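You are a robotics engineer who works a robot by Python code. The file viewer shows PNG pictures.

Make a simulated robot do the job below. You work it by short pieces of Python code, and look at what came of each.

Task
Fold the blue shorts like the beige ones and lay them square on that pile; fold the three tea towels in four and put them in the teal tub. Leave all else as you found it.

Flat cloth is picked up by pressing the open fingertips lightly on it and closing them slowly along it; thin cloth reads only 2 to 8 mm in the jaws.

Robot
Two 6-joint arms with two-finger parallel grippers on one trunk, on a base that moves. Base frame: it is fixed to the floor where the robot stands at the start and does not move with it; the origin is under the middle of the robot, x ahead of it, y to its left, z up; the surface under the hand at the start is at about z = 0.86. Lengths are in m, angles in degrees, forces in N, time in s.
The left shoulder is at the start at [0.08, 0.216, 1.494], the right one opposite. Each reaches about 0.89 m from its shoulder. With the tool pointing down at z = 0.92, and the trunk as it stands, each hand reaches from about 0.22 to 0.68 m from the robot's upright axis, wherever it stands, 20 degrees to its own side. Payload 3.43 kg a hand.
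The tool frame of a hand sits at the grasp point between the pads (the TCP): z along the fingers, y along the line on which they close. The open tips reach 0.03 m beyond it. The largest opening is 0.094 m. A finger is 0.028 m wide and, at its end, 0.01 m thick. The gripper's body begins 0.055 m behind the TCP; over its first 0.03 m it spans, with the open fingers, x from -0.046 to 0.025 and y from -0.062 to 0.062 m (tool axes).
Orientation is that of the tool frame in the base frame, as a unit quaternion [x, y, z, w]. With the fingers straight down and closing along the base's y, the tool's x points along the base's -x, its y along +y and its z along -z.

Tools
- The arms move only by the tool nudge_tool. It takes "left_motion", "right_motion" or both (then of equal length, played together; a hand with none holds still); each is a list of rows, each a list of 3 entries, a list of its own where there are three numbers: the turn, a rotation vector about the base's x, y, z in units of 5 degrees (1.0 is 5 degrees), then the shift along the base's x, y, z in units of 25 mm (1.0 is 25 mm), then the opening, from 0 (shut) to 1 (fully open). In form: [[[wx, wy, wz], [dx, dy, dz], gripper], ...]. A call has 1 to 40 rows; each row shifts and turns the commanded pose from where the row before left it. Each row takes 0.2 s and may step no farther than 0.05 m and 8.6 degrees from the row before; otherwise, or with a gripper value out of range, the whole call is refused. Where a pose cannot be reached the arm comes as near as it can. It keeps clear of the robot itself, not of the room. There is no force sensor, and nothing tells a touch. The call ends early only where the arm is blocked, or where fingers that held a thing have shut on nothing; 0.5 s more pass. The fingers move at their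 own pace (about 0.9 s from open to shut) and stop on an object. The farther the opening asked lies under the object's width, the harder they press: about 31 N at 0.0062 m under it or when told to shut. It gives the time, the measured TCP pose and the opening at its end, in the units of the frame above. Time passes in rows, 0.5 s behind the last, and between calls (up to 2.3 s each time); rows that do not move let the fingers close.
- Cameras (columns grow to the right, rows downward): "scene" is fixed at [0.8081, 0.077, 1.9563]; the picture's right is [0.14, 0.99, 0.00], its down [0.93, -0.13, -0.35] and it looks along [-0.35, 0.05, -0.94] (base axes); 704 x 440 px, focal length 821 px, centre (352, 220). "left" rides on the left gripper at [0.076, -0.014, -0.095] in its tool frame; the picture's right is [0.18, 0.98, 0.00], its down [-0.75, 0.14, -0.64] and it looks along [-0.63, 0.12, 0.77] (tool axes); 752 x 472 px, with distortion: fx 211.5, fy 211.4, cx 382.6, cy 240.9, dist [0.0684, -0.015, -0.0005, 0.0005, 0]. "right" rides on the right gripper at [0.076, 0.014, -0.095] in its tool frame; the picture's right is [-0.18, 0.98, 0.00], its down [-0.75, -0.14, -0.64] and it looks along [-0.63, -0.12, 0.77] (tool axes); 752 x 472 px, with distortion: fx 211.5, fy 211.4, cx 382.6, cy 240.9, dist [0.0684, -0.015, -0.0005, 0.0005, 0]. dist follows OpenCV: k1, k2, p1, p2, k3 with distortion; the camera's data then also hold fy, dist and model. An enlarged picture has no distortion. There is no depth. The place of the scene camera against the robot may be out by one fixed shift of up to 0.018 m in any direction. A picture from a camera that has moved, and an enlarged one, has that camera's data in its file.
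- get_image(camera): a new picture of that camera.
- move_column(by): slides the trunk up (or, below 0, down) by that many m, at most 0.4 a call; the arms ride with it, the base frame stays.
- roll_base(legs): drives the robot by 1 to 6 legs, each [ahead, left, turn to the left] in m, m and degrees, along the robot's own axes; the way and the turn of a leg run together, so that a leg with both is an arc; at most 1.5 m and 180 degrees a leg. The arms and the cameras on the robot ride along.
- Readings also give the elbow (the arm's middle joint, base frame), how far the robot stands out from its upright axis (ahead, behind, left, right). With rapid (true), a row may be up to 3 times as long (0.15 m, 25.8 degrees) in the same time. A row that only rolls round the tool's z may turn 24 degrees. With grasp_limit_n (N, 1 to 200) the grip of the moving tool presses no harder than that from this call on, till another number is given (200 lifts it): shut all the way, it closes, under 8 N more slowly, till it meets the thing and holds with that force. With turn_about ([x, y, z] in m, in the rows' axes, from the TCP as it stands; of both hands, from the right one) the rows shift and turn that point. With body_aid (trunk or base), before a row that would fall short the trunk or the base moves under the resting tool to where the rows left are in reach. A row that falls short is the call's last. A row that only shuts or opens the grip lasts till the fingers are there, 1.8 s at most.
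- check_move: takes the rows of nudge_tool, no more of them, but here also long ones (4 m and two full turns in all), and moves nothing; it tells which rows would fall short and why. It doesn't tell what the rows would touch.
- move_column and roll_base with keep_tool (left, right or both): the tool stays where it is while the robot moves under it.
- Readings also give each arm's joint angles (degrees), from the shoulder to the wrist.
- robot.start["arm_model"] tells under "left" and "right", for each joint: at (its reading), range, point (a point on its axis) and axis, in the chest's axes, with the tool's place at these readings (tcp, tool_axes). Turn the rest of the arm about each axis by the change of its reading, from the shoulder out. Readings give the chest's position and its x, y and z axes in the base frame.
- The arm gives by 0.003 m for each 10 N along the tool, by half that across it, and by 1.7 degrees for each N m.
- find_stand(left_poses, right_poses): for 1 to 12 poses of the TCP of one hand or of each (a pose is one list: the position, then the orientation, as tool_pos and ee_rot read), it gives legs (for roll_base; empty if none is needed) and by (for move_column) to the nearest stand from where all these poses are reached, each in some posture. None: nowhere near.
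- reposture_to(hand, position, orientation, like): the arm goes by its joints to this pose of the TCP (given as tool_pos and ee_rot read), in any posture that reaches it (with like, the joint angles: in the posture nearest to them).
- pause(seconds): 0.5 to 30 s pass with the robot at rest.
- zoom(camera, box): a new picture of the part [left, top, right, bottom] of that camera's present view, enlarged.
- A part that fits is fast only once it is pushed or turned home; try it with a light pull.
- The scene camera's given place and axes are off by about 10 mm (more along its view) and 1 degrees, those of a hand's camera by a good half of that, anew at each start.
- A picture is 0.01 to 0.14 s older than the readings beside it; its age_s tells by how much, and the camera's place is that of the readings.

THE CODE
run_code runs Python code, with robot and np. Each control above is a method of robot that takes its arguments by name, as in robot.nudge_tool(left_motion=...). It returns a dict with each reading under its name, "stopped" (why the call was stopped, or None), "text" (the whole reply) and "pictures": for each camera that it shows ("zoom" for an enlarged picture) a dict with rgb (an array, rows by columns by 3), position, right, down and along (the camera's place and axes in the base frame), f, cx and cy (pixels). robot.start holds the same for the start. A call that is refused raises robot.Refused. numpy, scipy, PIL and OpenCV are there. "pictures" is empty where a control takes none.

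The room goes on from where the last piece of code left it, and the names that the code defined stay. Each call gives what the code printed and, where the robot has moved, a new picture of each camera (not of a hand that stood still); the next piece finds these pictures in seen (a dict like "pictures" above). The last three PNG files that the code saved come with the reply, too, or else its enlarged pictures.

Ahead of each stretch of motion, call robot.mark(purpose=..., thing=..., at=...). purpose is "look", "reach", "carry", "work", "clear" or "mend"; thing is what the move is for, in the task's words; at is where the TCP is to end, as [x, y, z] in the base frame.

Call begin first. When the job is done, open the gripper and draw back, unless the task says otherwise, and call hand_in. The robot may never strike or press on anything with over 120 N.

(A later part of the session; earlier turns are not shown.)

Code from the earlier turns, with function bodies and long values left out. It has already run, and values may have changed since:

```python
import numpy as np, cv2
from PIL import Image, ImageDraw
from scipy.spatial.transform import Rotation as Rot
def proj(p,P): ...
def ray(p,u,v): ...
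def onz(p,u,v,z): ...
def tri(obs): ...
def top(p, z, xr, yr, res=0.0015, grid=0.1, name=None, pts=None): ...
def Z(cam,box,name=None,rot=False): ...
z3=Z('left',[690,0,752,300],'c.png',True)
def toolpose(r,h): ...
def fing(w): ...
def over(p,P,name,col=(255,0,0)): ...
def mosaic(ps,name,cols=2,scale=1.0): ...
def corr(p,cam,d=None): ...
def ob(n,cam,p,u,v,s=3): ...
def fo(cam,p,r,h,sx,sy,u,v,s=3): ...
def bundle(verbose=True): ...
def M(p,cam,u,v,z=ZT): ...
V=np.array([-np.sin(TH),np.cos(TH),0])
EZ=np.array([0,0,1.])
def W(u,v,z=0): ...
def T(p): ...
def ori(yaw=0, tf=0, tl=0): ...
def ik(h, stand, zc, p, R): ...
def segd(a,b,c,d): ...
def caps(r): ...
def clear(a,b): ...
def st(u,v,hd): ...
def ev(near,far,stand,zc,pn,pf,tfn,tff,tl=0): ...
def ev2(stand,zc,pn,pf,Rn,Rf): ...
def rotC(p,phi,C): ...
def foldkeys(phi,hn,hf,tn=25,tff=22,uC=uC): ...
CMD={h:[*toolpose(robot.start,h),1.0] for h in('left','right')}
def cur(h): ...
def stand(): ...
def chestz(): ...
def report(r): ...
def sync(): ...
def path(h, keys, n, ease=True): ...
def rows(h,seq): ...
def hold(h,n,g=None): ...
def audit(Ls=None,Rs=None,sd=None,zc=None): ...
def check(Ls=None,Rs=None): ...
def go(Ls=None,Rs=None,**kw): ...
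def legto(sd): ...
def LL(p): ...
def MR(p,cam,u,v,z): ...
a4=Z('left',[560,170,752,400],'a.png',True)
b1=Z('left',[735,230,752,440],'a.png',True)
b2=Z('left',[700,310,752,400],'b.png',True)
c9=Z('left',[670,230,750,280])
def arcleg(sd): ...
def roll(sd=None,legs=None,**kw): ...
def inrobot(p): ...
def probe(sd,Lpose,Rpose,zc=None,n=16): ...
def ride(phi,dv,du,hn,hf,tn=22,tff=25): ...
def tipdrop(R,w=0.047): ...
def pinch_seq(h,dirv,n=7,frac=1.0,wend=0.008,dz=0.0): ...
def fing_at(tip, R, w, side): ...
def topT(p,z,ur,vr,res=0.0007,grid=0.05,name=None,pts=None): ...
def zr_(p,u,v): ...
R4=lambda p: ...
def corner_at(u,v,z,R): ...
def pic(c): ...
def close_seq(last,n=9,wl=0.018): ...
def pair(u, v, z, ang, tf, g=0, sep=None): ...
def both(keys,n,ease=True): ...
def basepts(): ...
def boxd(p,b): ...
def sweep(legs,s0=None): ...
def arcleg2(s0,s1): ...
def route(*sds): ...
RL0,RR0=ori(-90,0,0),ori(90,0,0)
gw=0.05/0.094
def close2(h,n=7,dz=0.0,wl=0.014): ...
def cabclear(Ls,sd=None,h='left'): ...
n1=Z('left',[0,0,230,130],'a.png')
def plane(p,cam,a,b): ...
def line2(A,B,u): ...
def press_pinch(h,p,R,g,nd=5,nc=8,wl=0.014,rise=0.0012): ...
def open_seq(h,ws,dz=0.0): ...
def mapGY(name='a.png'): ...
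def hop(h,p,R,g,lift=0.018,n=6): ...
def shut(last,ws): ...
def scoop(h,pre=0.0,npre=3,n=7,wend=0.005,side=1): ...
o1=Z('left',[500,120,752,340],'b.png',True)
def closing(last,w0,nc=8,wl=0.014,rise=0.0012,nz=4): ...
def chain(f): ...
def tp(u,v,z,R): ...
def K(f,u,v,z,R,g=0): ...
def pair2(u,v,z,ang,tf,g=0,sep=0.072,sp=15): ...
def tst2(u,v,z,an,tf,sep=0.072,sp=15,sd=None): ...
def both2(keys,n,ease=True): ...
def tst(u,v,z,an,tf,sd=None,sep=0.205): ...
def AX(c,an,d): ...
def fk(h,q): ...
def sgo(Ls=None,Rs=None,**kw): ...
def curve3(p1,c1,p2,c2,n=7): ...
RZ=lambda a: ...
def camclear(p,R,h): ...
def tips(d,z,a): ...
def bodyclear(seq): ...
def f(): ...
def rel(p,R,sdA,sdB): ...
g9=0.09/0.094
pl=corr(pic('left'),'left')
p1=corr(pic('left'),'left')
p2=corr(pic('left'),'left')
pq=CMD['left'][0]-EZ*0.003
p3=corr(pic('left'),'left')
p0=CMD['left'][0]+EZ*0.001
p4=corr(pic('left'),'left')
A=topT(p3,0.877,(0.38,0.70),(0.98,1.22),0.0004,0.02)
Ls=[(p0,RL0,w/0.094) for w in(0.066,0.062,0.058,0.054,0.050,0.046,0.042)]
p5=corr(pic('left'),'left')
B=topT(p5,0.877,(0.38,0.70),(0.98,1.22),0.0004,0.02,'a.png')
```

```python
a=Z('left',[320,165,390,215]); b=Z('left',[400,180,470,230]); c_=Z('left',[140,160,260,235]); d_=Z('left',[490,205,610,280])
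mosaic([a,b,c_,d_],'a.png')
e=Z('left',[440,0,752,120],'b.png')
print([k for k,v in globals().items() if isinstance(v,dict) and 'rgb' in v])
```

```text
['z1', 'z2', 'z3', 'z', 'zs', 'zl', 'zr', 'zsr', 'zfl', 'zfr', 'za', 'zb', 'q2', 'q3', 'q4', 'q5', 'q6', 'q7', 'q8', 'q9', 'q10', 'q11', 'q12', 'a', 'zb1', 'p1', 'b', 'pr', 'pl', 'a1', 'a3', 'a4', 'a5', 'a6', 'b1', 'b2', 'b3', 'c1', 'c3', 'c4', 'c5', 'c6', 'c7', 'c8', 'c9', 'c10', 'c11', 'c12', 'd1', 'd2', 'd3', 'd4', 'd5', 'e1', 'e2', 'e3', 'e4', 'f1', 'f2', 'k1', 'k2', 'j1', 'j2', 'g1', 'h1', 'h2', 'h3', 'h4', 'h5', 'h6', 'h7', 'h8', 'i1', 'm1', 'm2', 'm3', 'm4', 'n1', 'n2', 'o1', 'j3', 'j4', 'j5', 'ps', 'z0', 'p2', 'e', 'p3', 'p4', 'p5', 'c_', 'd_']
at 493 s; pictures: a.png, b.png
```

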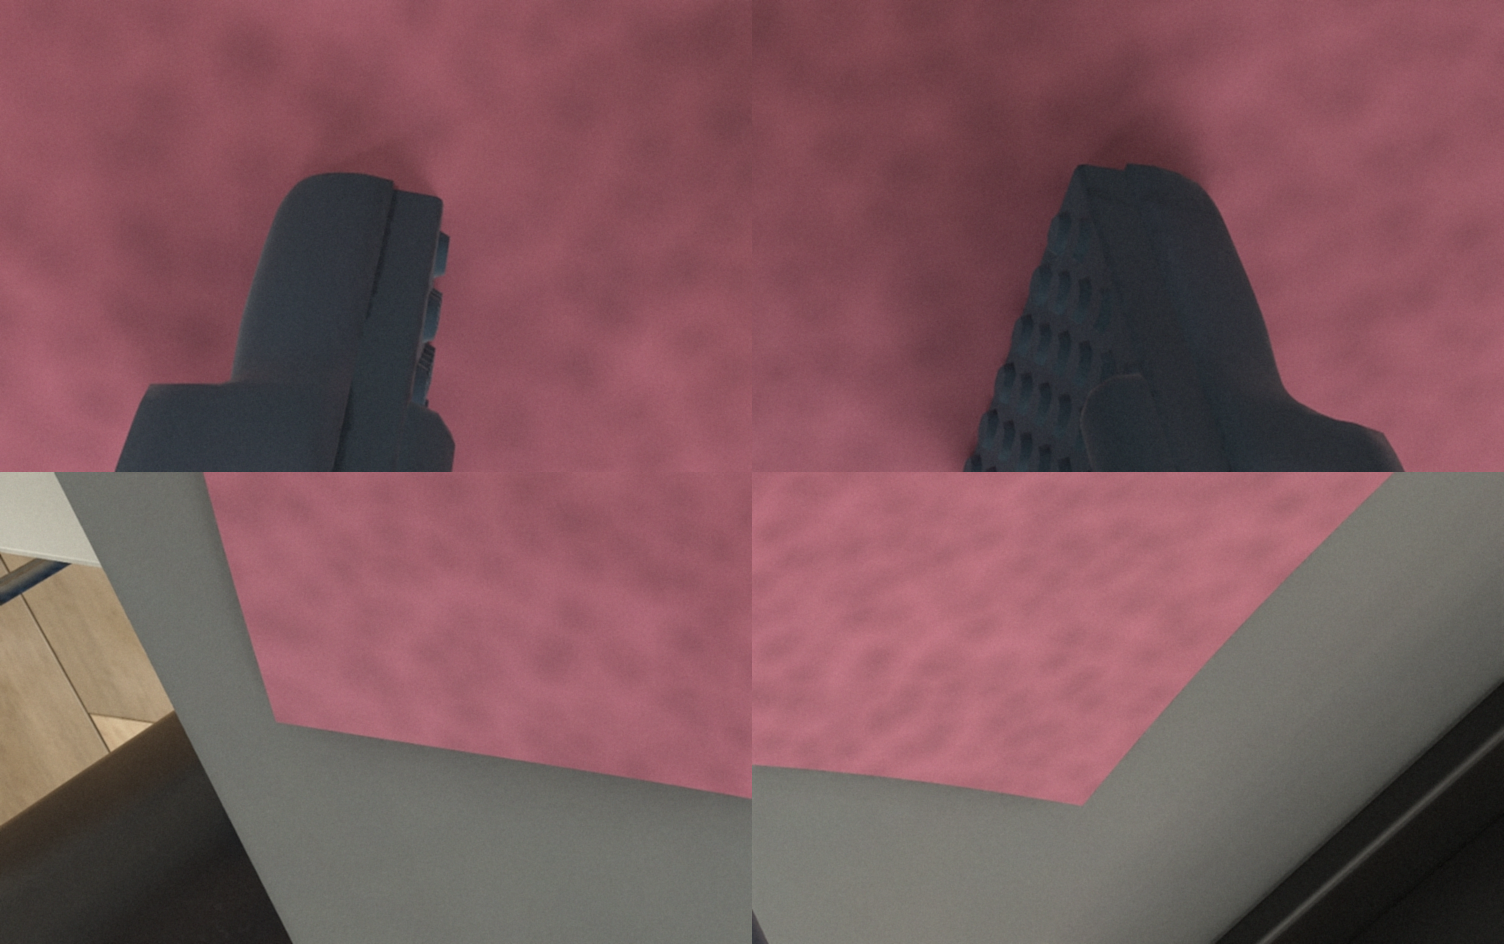

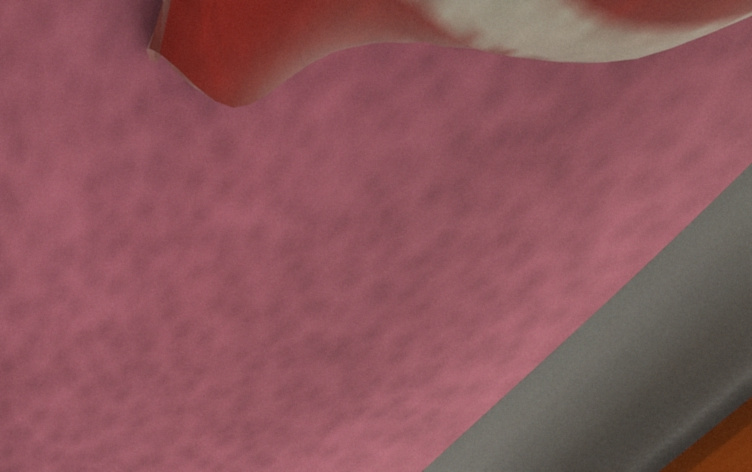

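```python
names=[k for k,v in globals().items() if isinstance(v,dict) and 'rgb' in v and k not in('a','b','c_','d_','e','z','p2','p3','p4','p5','ps','z0','pr','pl')]
def sheet(ns,fn,cols=6,w=250):
    ims=[]
    for k in ns:
        im=cv2.resize(globals()[k]['rgb'],(w,int(w*0.628)),interpolation=cv2.INTER_AREA).copy(); cv2.putText(im,k,(4,16),0,0.55,(255,0,255),2); ims.append(im)
    while len(ims)%cols: ims.append(np.zeros_like(ims[0]))
    Image.fromarray(np.vstack([np.hstack(ims[i:i+cols]) for i in range(0,len(ims),cols)])).save(fn)
sheet(names[:42],'a.png'); sheet(names[42:],'b.png')
```

```text
at 493 s; pictures: a.png, b.png
```

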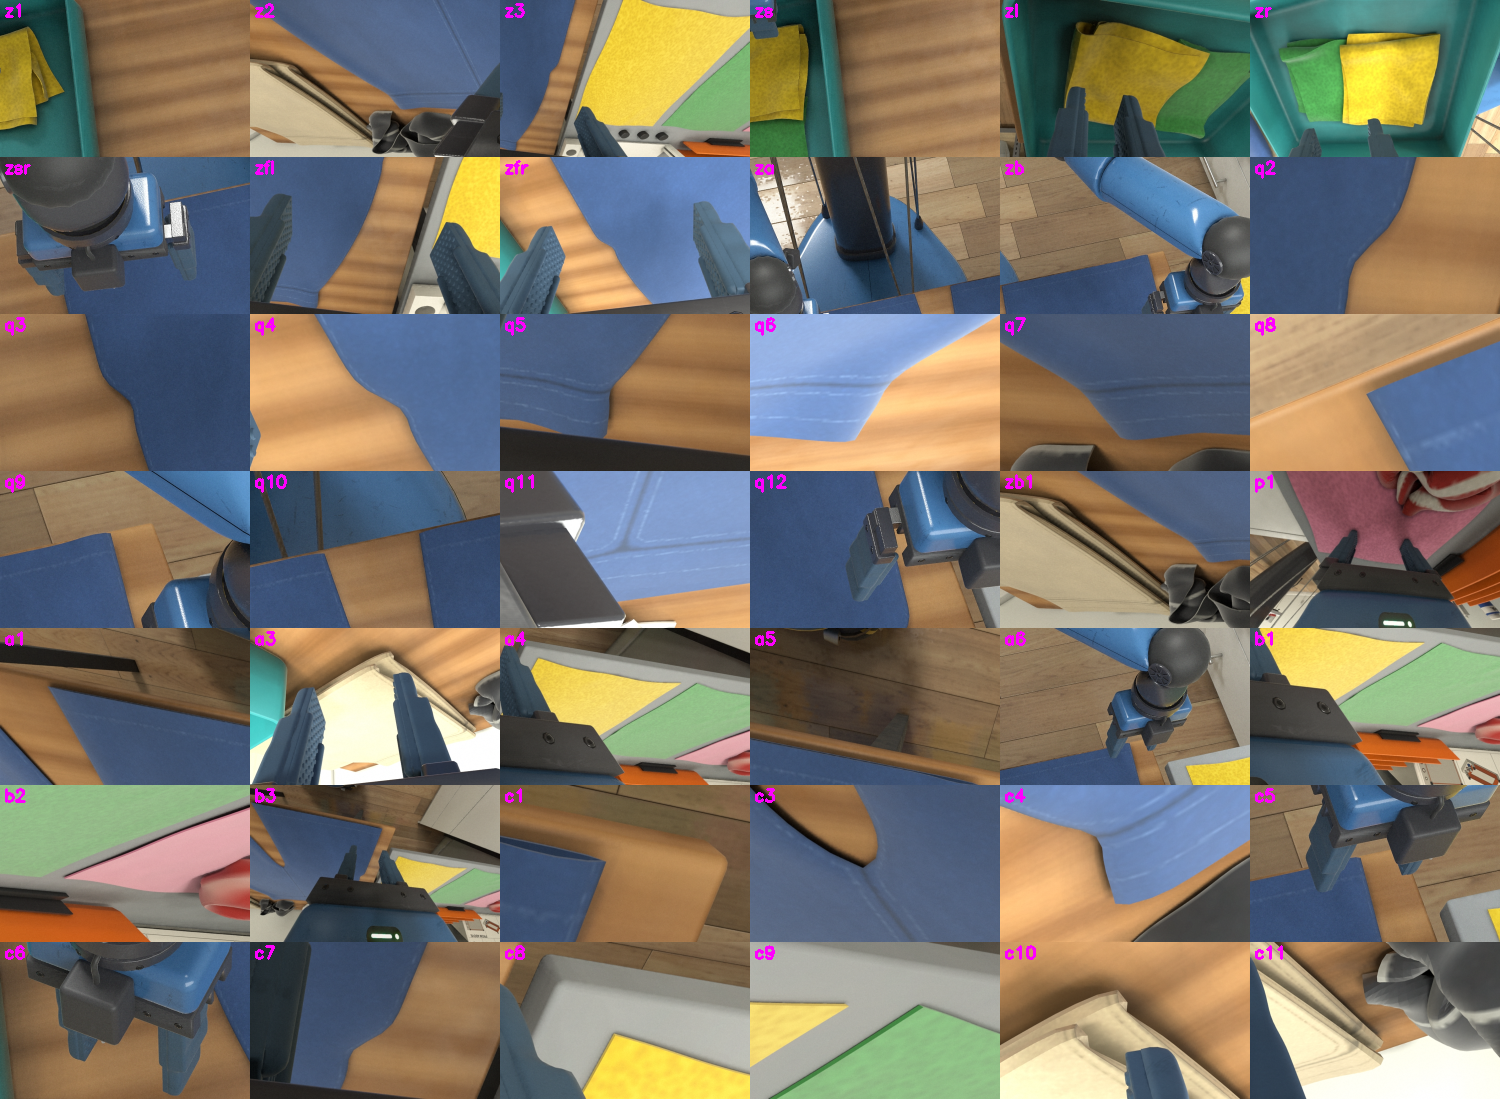

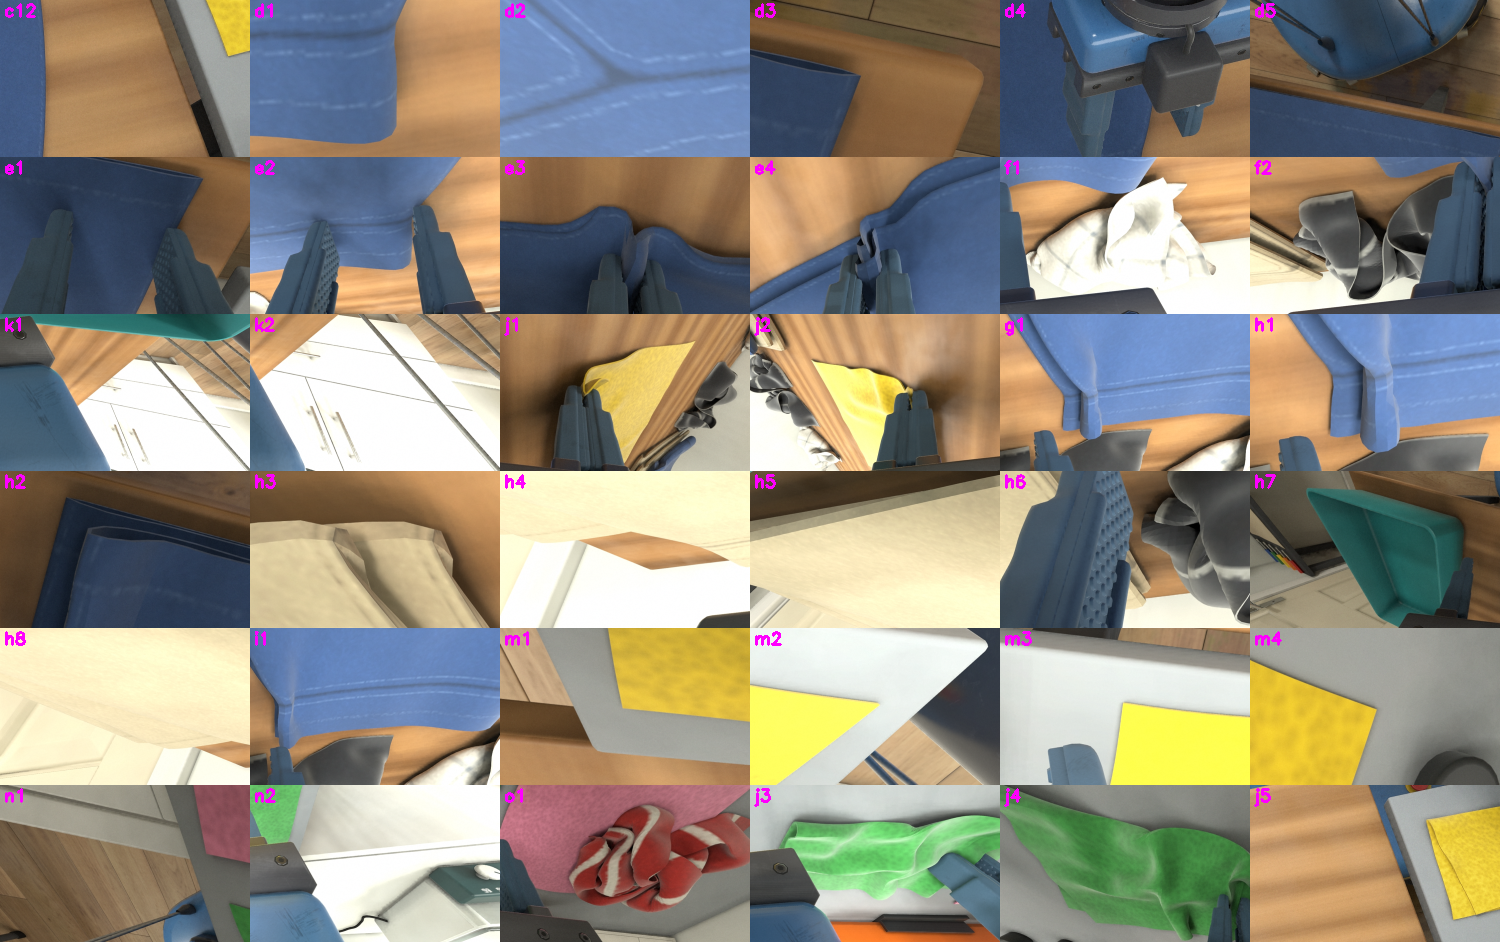

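```python
mosaic([b2,b1,o1,c9],'a.png')
mosaic([p1,n1],'b.png')
```

```text
at 493 s; pictures: a.png, b.png
```

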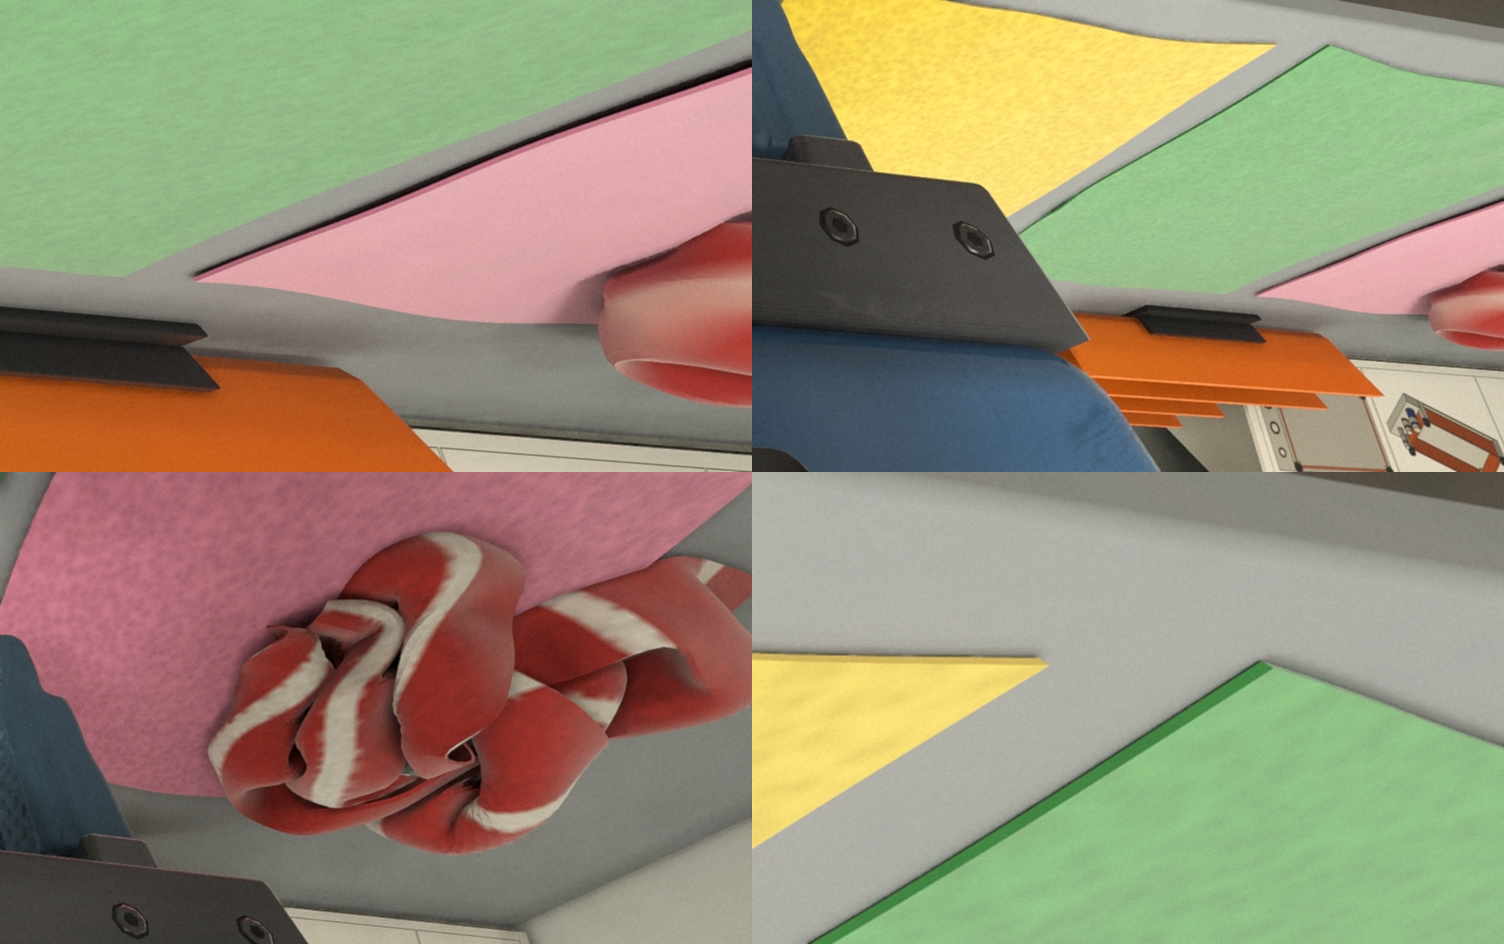

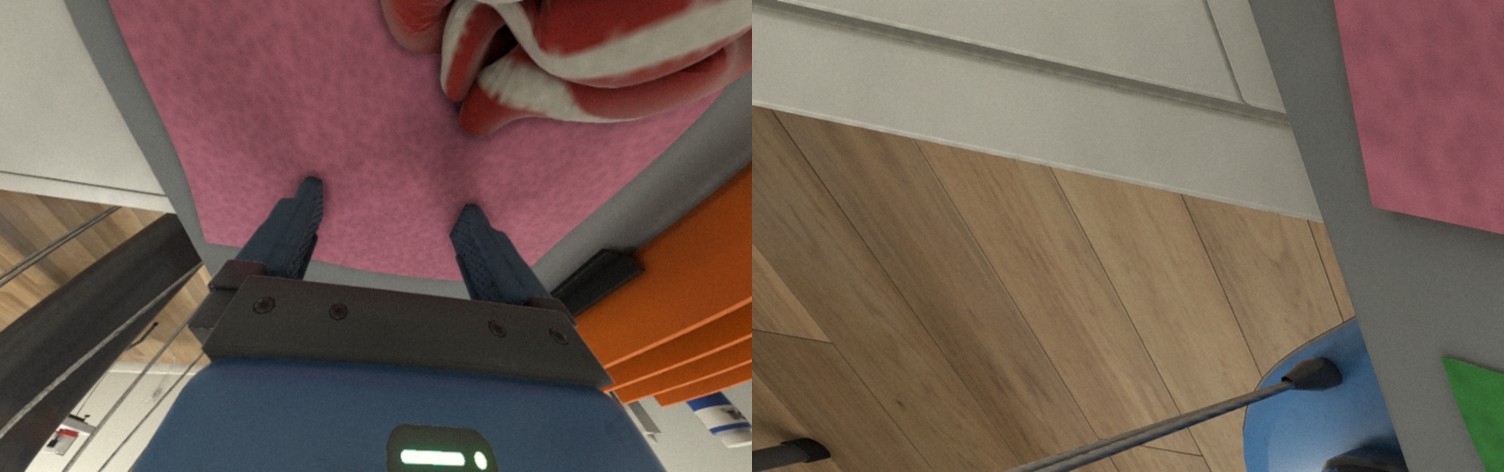

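```python
print(T(b2['position']),b2['f'],T(o1['position']),T(n1['position']),T(b1['position']))
dl=corr(d_,'left'); cl=corr(c_,'left')
for nm,bb in(('as stored',b2),('corr',corr(b2,'left'))):
    X,e_=tri([(bb,196,280),(dl,331,333)]); print(nm,'far-right corner',T(X),np.round(e_,4))
for nm,bb in(('as stored',n1),('corr',corr(n1,'left'))):
    X,e_=tri([(bb,1373-752,207),(cl,276,722-472)]); print(nm,'near-right corner',T(X),np.round(e_,4))
X,e_=tri([(pl,247,180),(cl,276,250)]); print('pl',T(X),e_)
Image.fromarray(b2['rgb'][40:300,150:752]).resize((1505,650),Image.BICUBIC).save('a.png')
```

```text
[0.295  0.3779 1.0598] 1170.7 [0.4798 0.9691 1.069 ] [0.5144 1.0638 1.0491] [0.295  0.3779 1.0598]
as stored far-right corner [0.6391 1.0395 0.8808] [0.0031 0.0031]
corr far-right corner [0.6485 1.0343 0.8774] [0.0005 0.0005]
as stored near-right corner [0.4012 1.0431 0.8794] [0.0014 0.0014]
corr near-right corner [0.3962 1.0403 0.8757] [0.0001 0.0001]
pl [0.3938 1.0385 0.8731] [4.657537970020046e-05, 4.657537970023001e-05]
at 493 s; pictures: a.png
```

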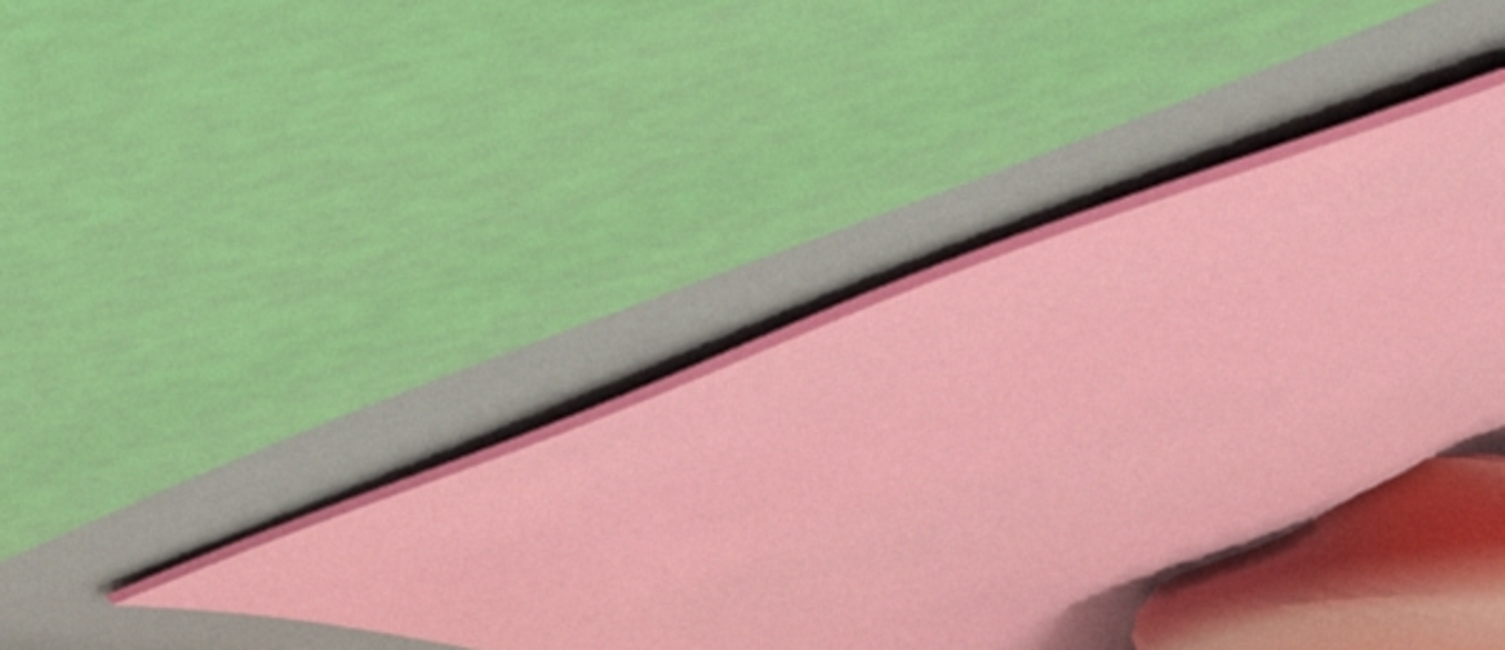

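```python
sync(); g42=0.042/0.094; CMD['left'][2]=g42
Ls=path('left',[(0.25,tp(0.528,1.065,0.881,RL0),RL0,g42),(1,tp(0.534,1.125,0.880,RL0),RL0,g42)],7)
robot.mark(purpose='look',thing='red striped tea towel',at=LL(Ls[-1][0]))
r=sgo(Ls,None)
t1=corr(Z('left',[380,60,640,240]),'left')
Ls=path('left',[(1,tp(0.534,1.140,0.880,RL0),RL0,g42)],3)
r=sgo(Ls,None)
t2=corr(Z('left',[380,60,640,240]),'left')
mosaic([t1,t2],'a.png')
A=topT(t1,0.884,(0.50,0.64),(1.10,1.22),0.0002,0.01); B=topT(t2,0.884,(0.50,0.64),(1.10,1.22),0.0002,0.01)
Image.fromarray(np.hstack([A,B])).save('b.png')
```

```text
t 494.9 stopped: None | stand [0.0873 0.6416] 11.9 zc 1.493
   left [0.5336 1.1261 0.9081] w 0.0419 err mm [-0.5  1.1 -1.9] 0.2 q [20.1, 21.7, 0.0, 64.7, 0.1, -86.5, -121.8]
   right [0.5115 0.6901 1.0056] w 0.0489 err mm [ 0.5  0.7 -0.2] 0.0 q [-28.5, 4.2, 0.0, 106.2, -2.9, -107.4, -50.7]
t 495.8 stopped: None | stand [0.0873 0.6416] 11.9 zc 1.493
   left [0.5347 1.1404 0.9081] w 0.0419 err mm [ 0.7  0.4 -1.9] 0.0 q [21.4, 23.4, 0.0, 62.0, 0.0, -85.5, -123.2]
   right [0.5114 0.69   1.0056] w 0.0489 err mm [ 0.4  0.6 -0.2] 0.0 q [-28.5, 4.2, 0.0, 106.2, -2.9, -107.4, -50.7]
at 496 s; pictures: scene, left, a.png, b.png
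```

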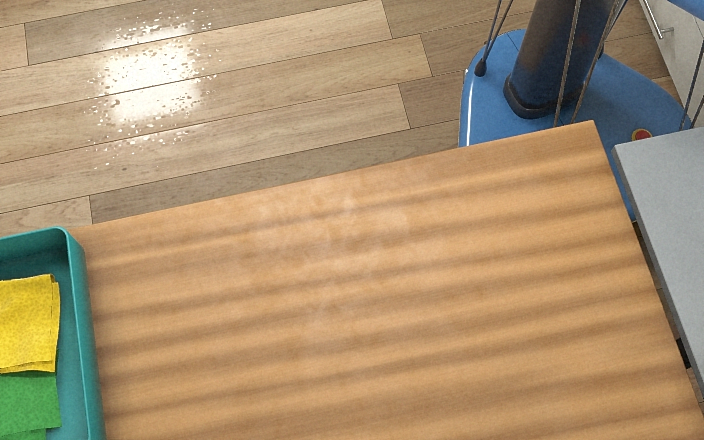

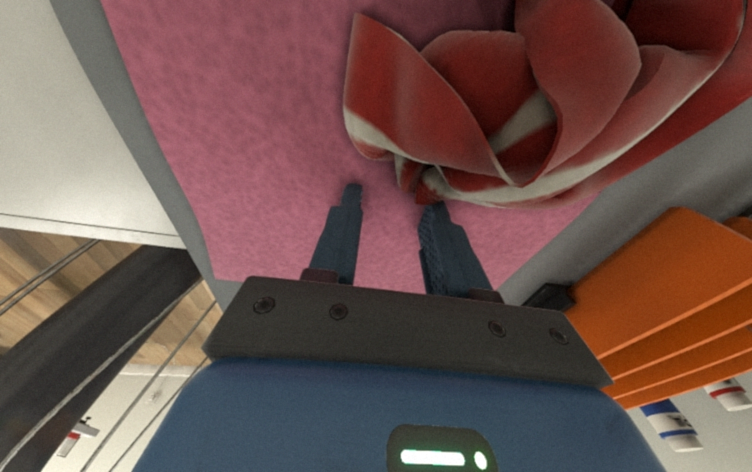

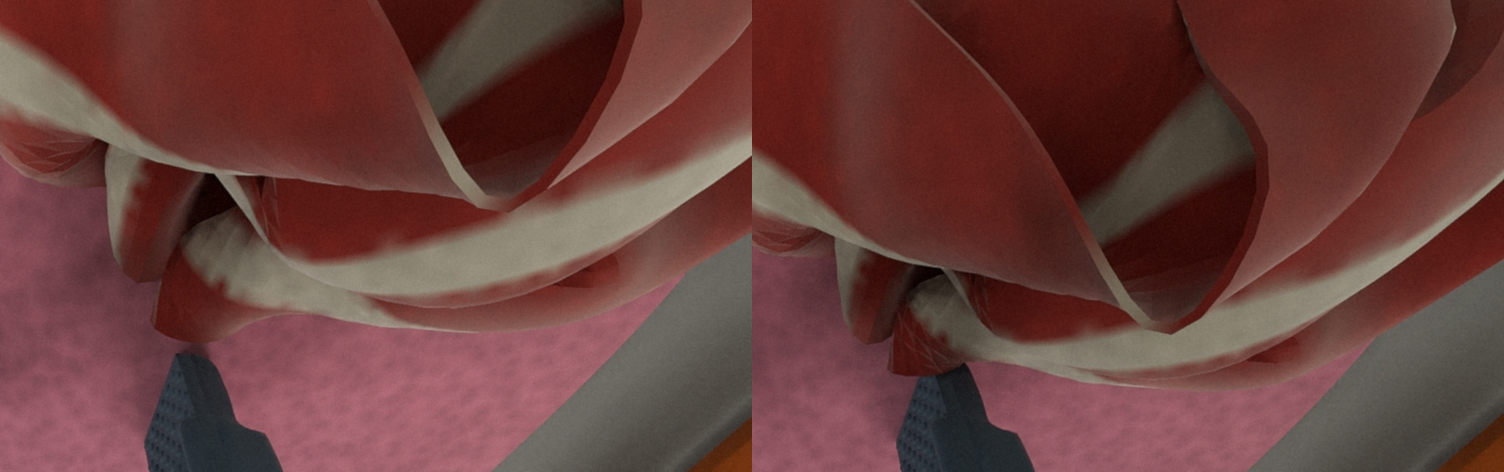

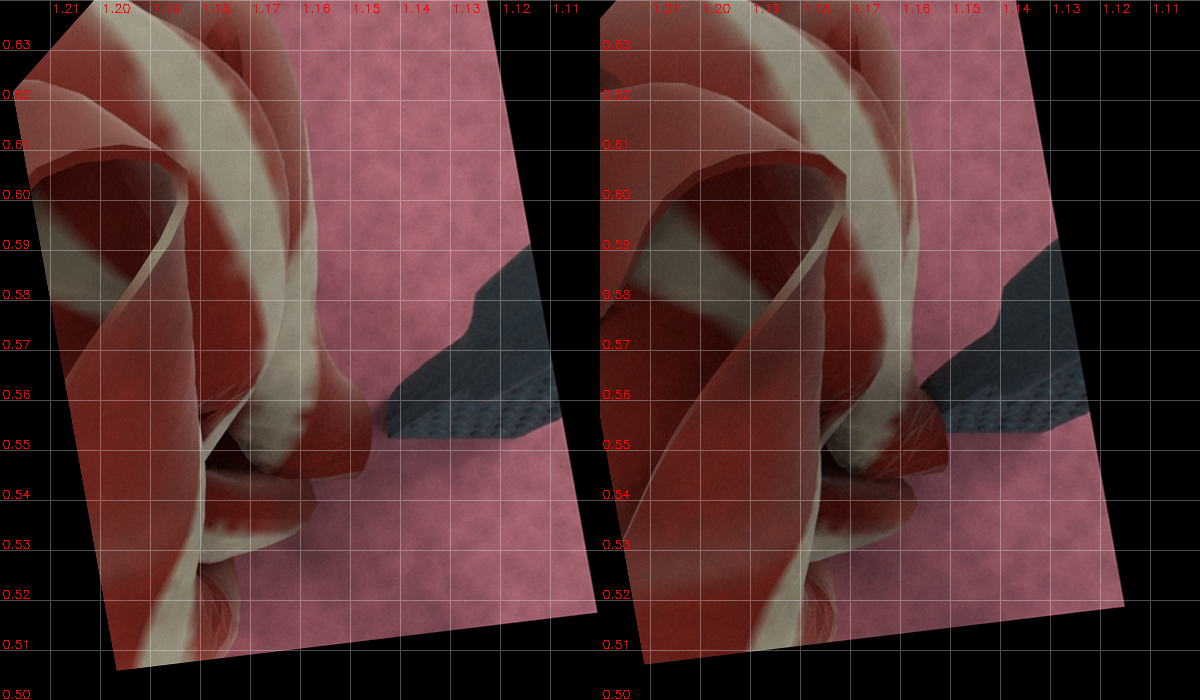

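```python
for k in('z3','m1','m2','m3','m4','c8','c9','c12','a4','b1','b3','n1','n2','j5','zfl'):
    p=globals()[k]; print(k,T(p['position']).round(3),round(p['f']),p['rgb'].shape)
S0=robot.start['pictures']; print({k:T(v['position']).round(3) for k,v in S0.items()})
A=topT(corr(S0['left'],'left'),0.8765,(0.36,0.72),(0.46,1.12),0.0007,0.05)
B=topT(corr(z3,'left'),0.8765,(0.36,0.72),(0.46,1.12),0.0007,0.05)
C=topT(corr(b1,'left'),0.8765,(0.36,0.72),(0.46,1.12),0.0007,0.05)
Image.fromarray(np.vstack([A,B,C])).save('a.png')
```

```text
z3 [0.449 0.359 1.154] 346 (472, 752, 3)
m1 [0.571 0.721 1.137] 2111 (472, 752, 3)
m2 [0.644 0.364 1.135] 2111 (472, 752, 3)
m3 [0.644 0.364 1.135] 2012 (472, 752, 3)
m4 [0.571 0.721 1.137] 2057 (472, 752, 3)
c8 [0.295 0.378 1.06 ] 2012 (472, 752, 3)
c9 [0.295 0.378 1.06 ] 2137 (472, 752, 3)
c12 [ 0.812 -0.002  1.956] 4817 (440, 704, 3)
a4 [0.295 0.378 1.06 ] 457 (472, 752, 3)
b1 [0.295 0.378 1.06 ] 501 (472, 752, 3)
b3 [0.295 0.378 1.06 ] 219 (472, 752, 3)
n1 [0.514 1.064 1.049] 657 (472, 752, 3)
n2 [0.514 0.716 1.05 ] 516 (472, 752, 3)
j5 [ 0.812 -0.002  1.956] 2890 (440, 704, 3)
zfl [0.449 0.359 1.154] 672 (472, 752, 3)
{'scene': array([ 0.812, -0.002,  1.956]), 'right': array([ 0.365, -0.117,  1.102]), 'left': array([0.449, 0.359, 1.154])}
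at 496 s; pictures: a.png
```

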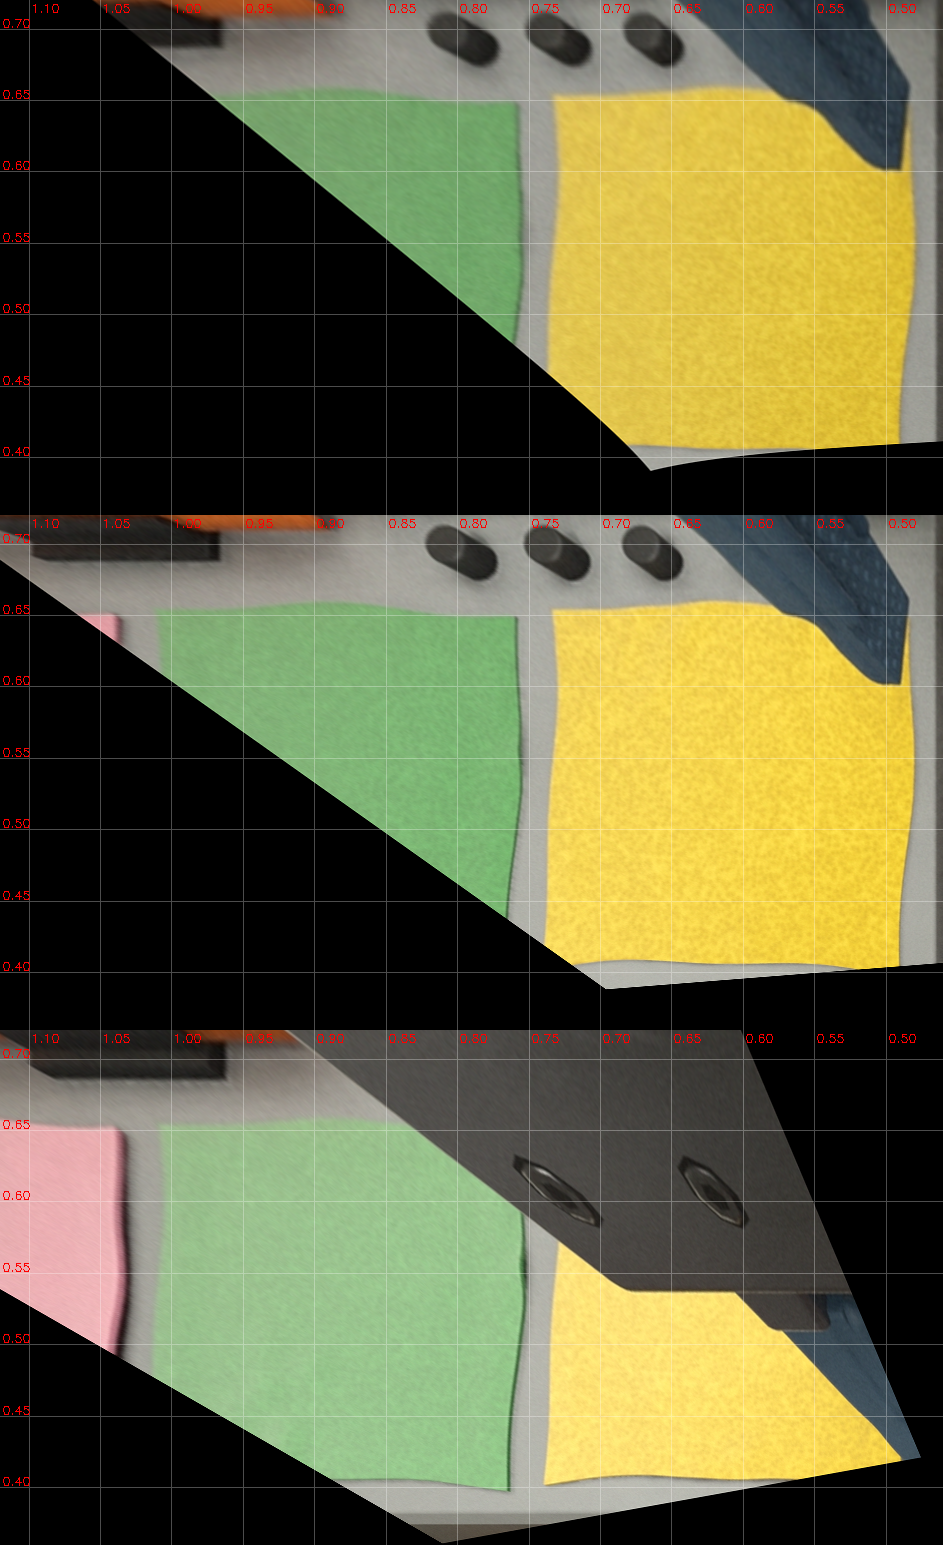

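```python
sdT=st(0.055,-0.22,0); g32=0.032/0.094
lg=route(st(0.035,0.50,0),sdT); print(sweep(lg))
Ry=ori(165,6,0)
pr_,Rr2=rel(tp(0.505,-0.385,0.98,Ry),Ry,sdT,stand())
Rl_=ori(-60,8,-25); pl_,Rl2=rel(tp(0.50,0.10,0.99,Rl_),Rl_,sdT,stand()); print(T(pl_),T(pr_))
Ls=path('left',[(0.3,tp(0.53,1.11,0.93,RL0),RL0,g42),(1,pl_,Rl2,gw)],16); Rs=path('right',[(1,pr_,Rr2,g32)],16)
audit(Ls,Rs)
robot.mark(purpose='mend',thing='yellow cloth',at=LL(W(0.505,-0.385,1.01)))
r=sgo(Ls,Rs)
r=roll(legs=lg)
zr=corr(Z('right',[230,20,560,260],'b.png'),'right')
topT(zr,0.879,(0.38,0.64),(-0.51,-0.31),0.0003,0.01,'a.png')
```

```text
{'legR': 0.086, 'legL': 0.037, 'cab': 0.081}
[0.4501 1.0579 1.0169] [0.5586 0.5723 1.0098]
margin L,R [2.9 7.7] at [14  0] clear 0.252 at 0 elbow z 1.131
   left max step 12.6 mm 6.6 deg
   right max step 9.9 mm 6.8 deg
t 499.9 stopped: None | stand [0.0873 0.6416] 11.9 zc 1.493
   left [0.4506 1.0583 1.0153] w 0.0507 err mm [ 0.5  0.4 -1.6] 0.3 q [31.4, 5.9, 0.0, 102.2, 27.3, -112.0, -80.0]
   right [0.5588 0.5724 1.01  ] w 0.033 err mm [0.2 0.1 0.2] 0.3 q [-8.3, 0.2, 0.0, 111.5, -0.9, -105.6, -156.9]
legs [[-0.067, -0.136, -11.9], [0.02, -0.72, 0.0]]
t 505.7 stopped: None | stand [ 0.0493 -0.2202] -0.5 zc 1.493
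   left [0.4922 0.1093 1.0146] w 0.0507 err mm [0. 0. 0.] 0.0 q [31.4, 5.9, 0.0, 102.1, 27.3, -112.0, -80.1]
   right [ 0.4953 -0.3886  1.0101] w 0.033 err mm [0. 0. 0.] 0.0 q [-8.3, 0.2, 0.0, 111.5, -0.9, -105.5, -156.8]
at 506 s; pictures: scene, right, left, b.png, a.png
```

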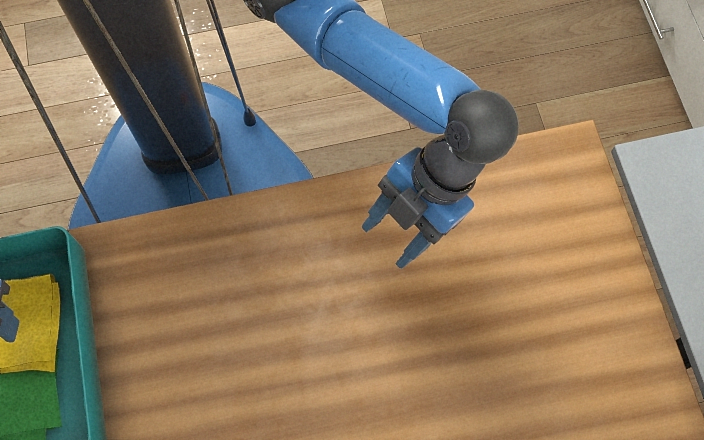

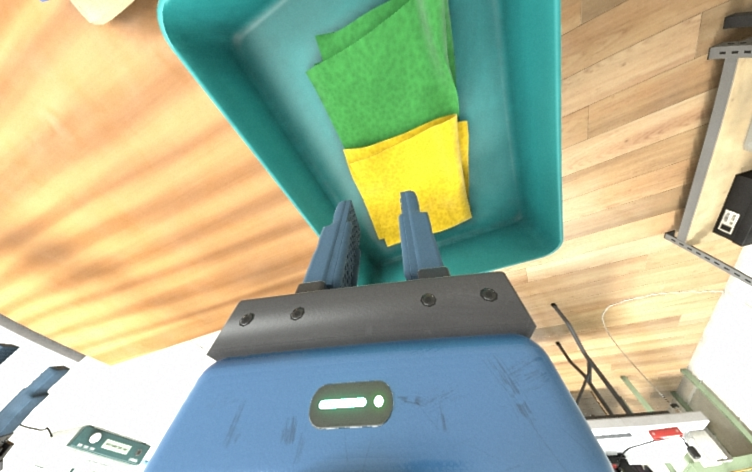

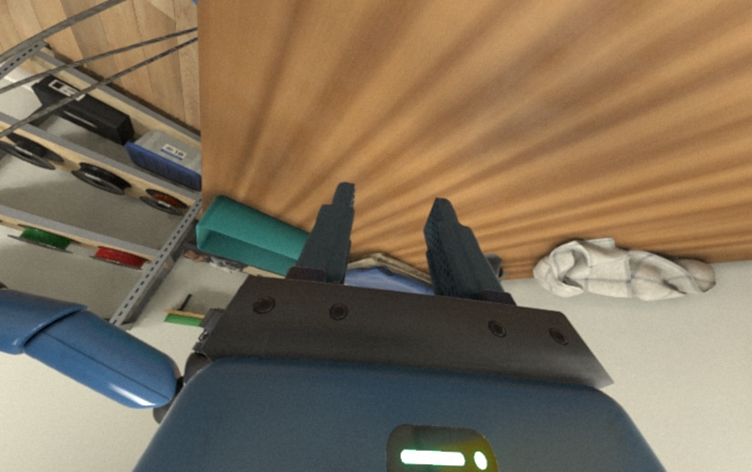

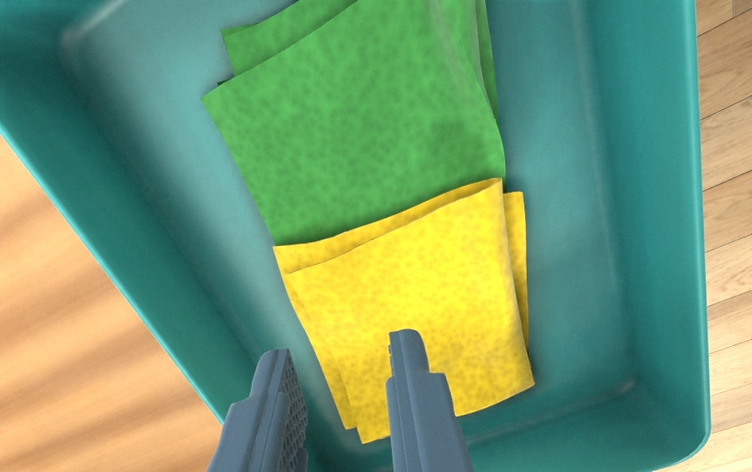

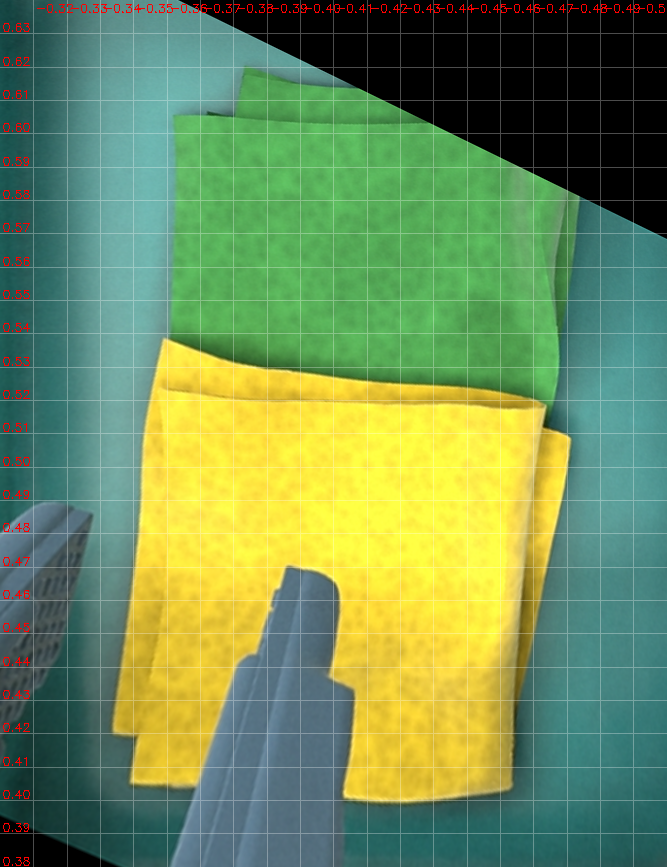

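```python
def bp(im,s1=1.0,s2=4.0):
    g=im.astype(np.float32).sum(2); g=np.log(g+10)
    return cv2.GaussianBlur(g,(0,0),s1)-cv2.GaussianBlur(g,(0,0),s2)
def match(ref,ur,vr,tmp,res=0.001,angs=range(-10,11,2)):
    R_=bp(ref); T_=bp(tmp); out=[]
    for fl in(0,1):
        for k in range(4):
            t=np.ascontiguousarray(np.rot90(T_[:,::-1] if fl else T_,k)); best=(-1,)
            for a in angs:
                h,w=t.shape; tt=cv2.warpAffine(t,cv2.getRotationMatrix2D((w/2,h/2),a,1),(w,h))[8:-8,8:-8]
                m=cv2.matchTemplate(R_,tt,cv2.TM_CCOEFF_NORMED); i,j=np.unravel_index(m.argmax(),m.shape)
                if m[i,j]>best[0]: best=(round(float(m[i,j]),2),fl,k,a,round(ur[1]-(i+tt.shape[0]/2)*res,3),round(vr[1]-(j+tt.shape[1]/2)*res,3))
            out.append(best)
    return sorted(out,reverse=True)[:3]
zy=corr(Z('right',[335,105,485,250]),'right'); zg=corr(Z('right',[295,0,475,150]),'right')
refY=topT(corr(z3,'left'),0.8765,(0.41,0.645),(0.495,0.728),0.001,0)
ty=topT(zy,0.880,(0.468,0.517),(-0.445,-0.355),0.001,0)
print('yellow',match(refY,(0.41,0.645),(0.495,0.728),ty))
tg=topT(zg,0.873,(0.54,0.60),(-0.44,-0.36),0.001,0)
for nm,p in(('b1',b1),('a4',a4),('z3',z3)):
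    refG=topT(corr(p,'left'),0.8765,(0.41,0.645),(0.77,1.0),0.001,0); print('green',nm,match(refG,(0.41,0.645),(0.77,1.0),tg))
```

```text
yellow [(0.57, 0, 2, -4, np.float64(0.432), np.float64(0.532)), (0.27, 1, 2, -10, np.float64(0.534), np.float64(0.682)), (0.27, 0, 3, -10, np.float64(0.586), np.float64(0.646))]
green b1 [(0.77, 1, 3, -6, np.float64(0.444), np.float64(0.798)), (0.25, 1, 1, -8, np.float64(0.608), np.float64(0.954)), (0.25, 0, 2, 10, np.float64(0.559), np.float64(0.966))]
green a4 [(0.76, 1, 3, -6, np.float64(0.444), np.float64(0.798)), (0.26, 0, 2, 0, np.float64(0.452), np.float64(0.814)), (0.25, 0, 1, 2, np.float64(0.612), np.float64(0.918))]
green z3 [(1.0, 0, 3, 8, np.float64(0.506), np.float64(0.964)), (1.0, 0, 1, 8, np.float64(0.483), np.float64(0.931)), (0.99, 1, 2, 10, np.float64(0.493), np.float64(0.942))]
at 506 s; pictures: 627_zoom.png, 628_zoom.png
```

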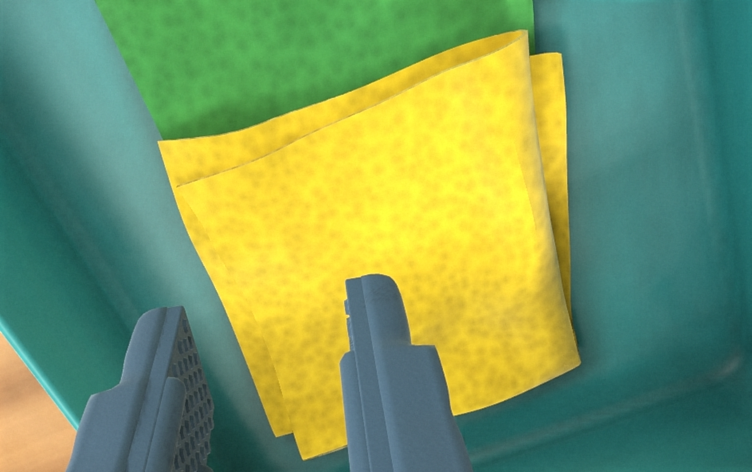

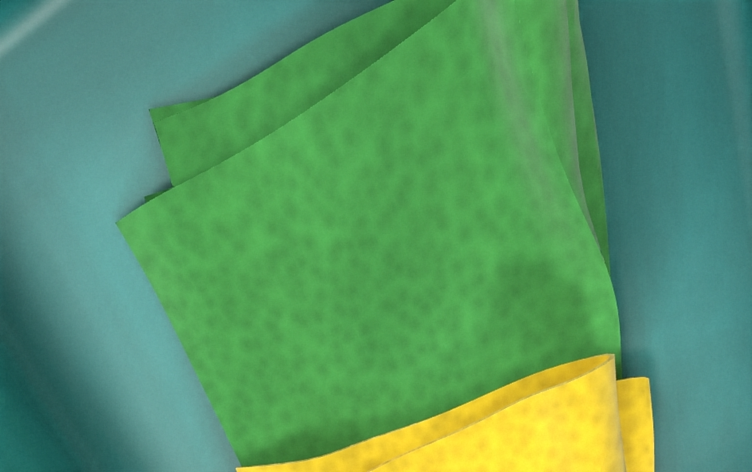

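```python
p0,R0,_=CMD['right']; g34=0.034/0.094
rollseq=[(p0,R0*Rot.from_euler('z',a,degrees=True),g34) for a in np.cumsum([10,18]+[23]*7+[18,12])]
Rq=ori(-90,0,0); pq=tp(0.494,-0.3675,0.8725,Rq)
def f():
    CMD['right']=list(rollseq[-1])
    return path('right',[(0.55,pq+EZ*0.035,Rq,g34),(0.85,pq+EZ*0.008,Rq,g34),(1,pq,Rq,g34)],12)
Rs=rollseq+chain(f)
Rl_=ori(-100,6,-8)
Ls=path('left',[(1,tp(0.53,-0.09,0.975,Rl_),Rl_,g34)],len(Rs))
audit(Ls,Rs); print(bodyclear(Rs))
robot.mark(purpose='mend',thing='yellow cloth',at=LL(pq))
r=sgo(Ls,Rs)
zr=corr(Z('right',[250,100,520,270],'b.png'),'right')
```

```text
margin L,R [3.5 9.4] at [0 0] clear 0.143 at 22 elbow z 1.131
   left max step 10.8 mm 2.4 deg
   right max step 13.2 mm 23.0 deg
0.0381
t 510.6 stopped: None | stand [ 0.0493 -0.2204] -0.5 zc 1.493
   left [ 0.5268 -0.0878  1.005 ] w 0.0348 err mm [ 0.2 -2.   0.5] 0.2 q [-7.8, 4.3, 0.0, 105.5, 7.0, -102.4, -89.2]
   right [ 0.4942 -0.369   0.9031] w 0.033 err mm [ 0.3 -1.5  0.6] 0.2 q [-11.1, 2.5, 0.0, 89.8, -0.1, -92.4, 100.8]
at 511 s; pictures: scene, right, left, b.png
```

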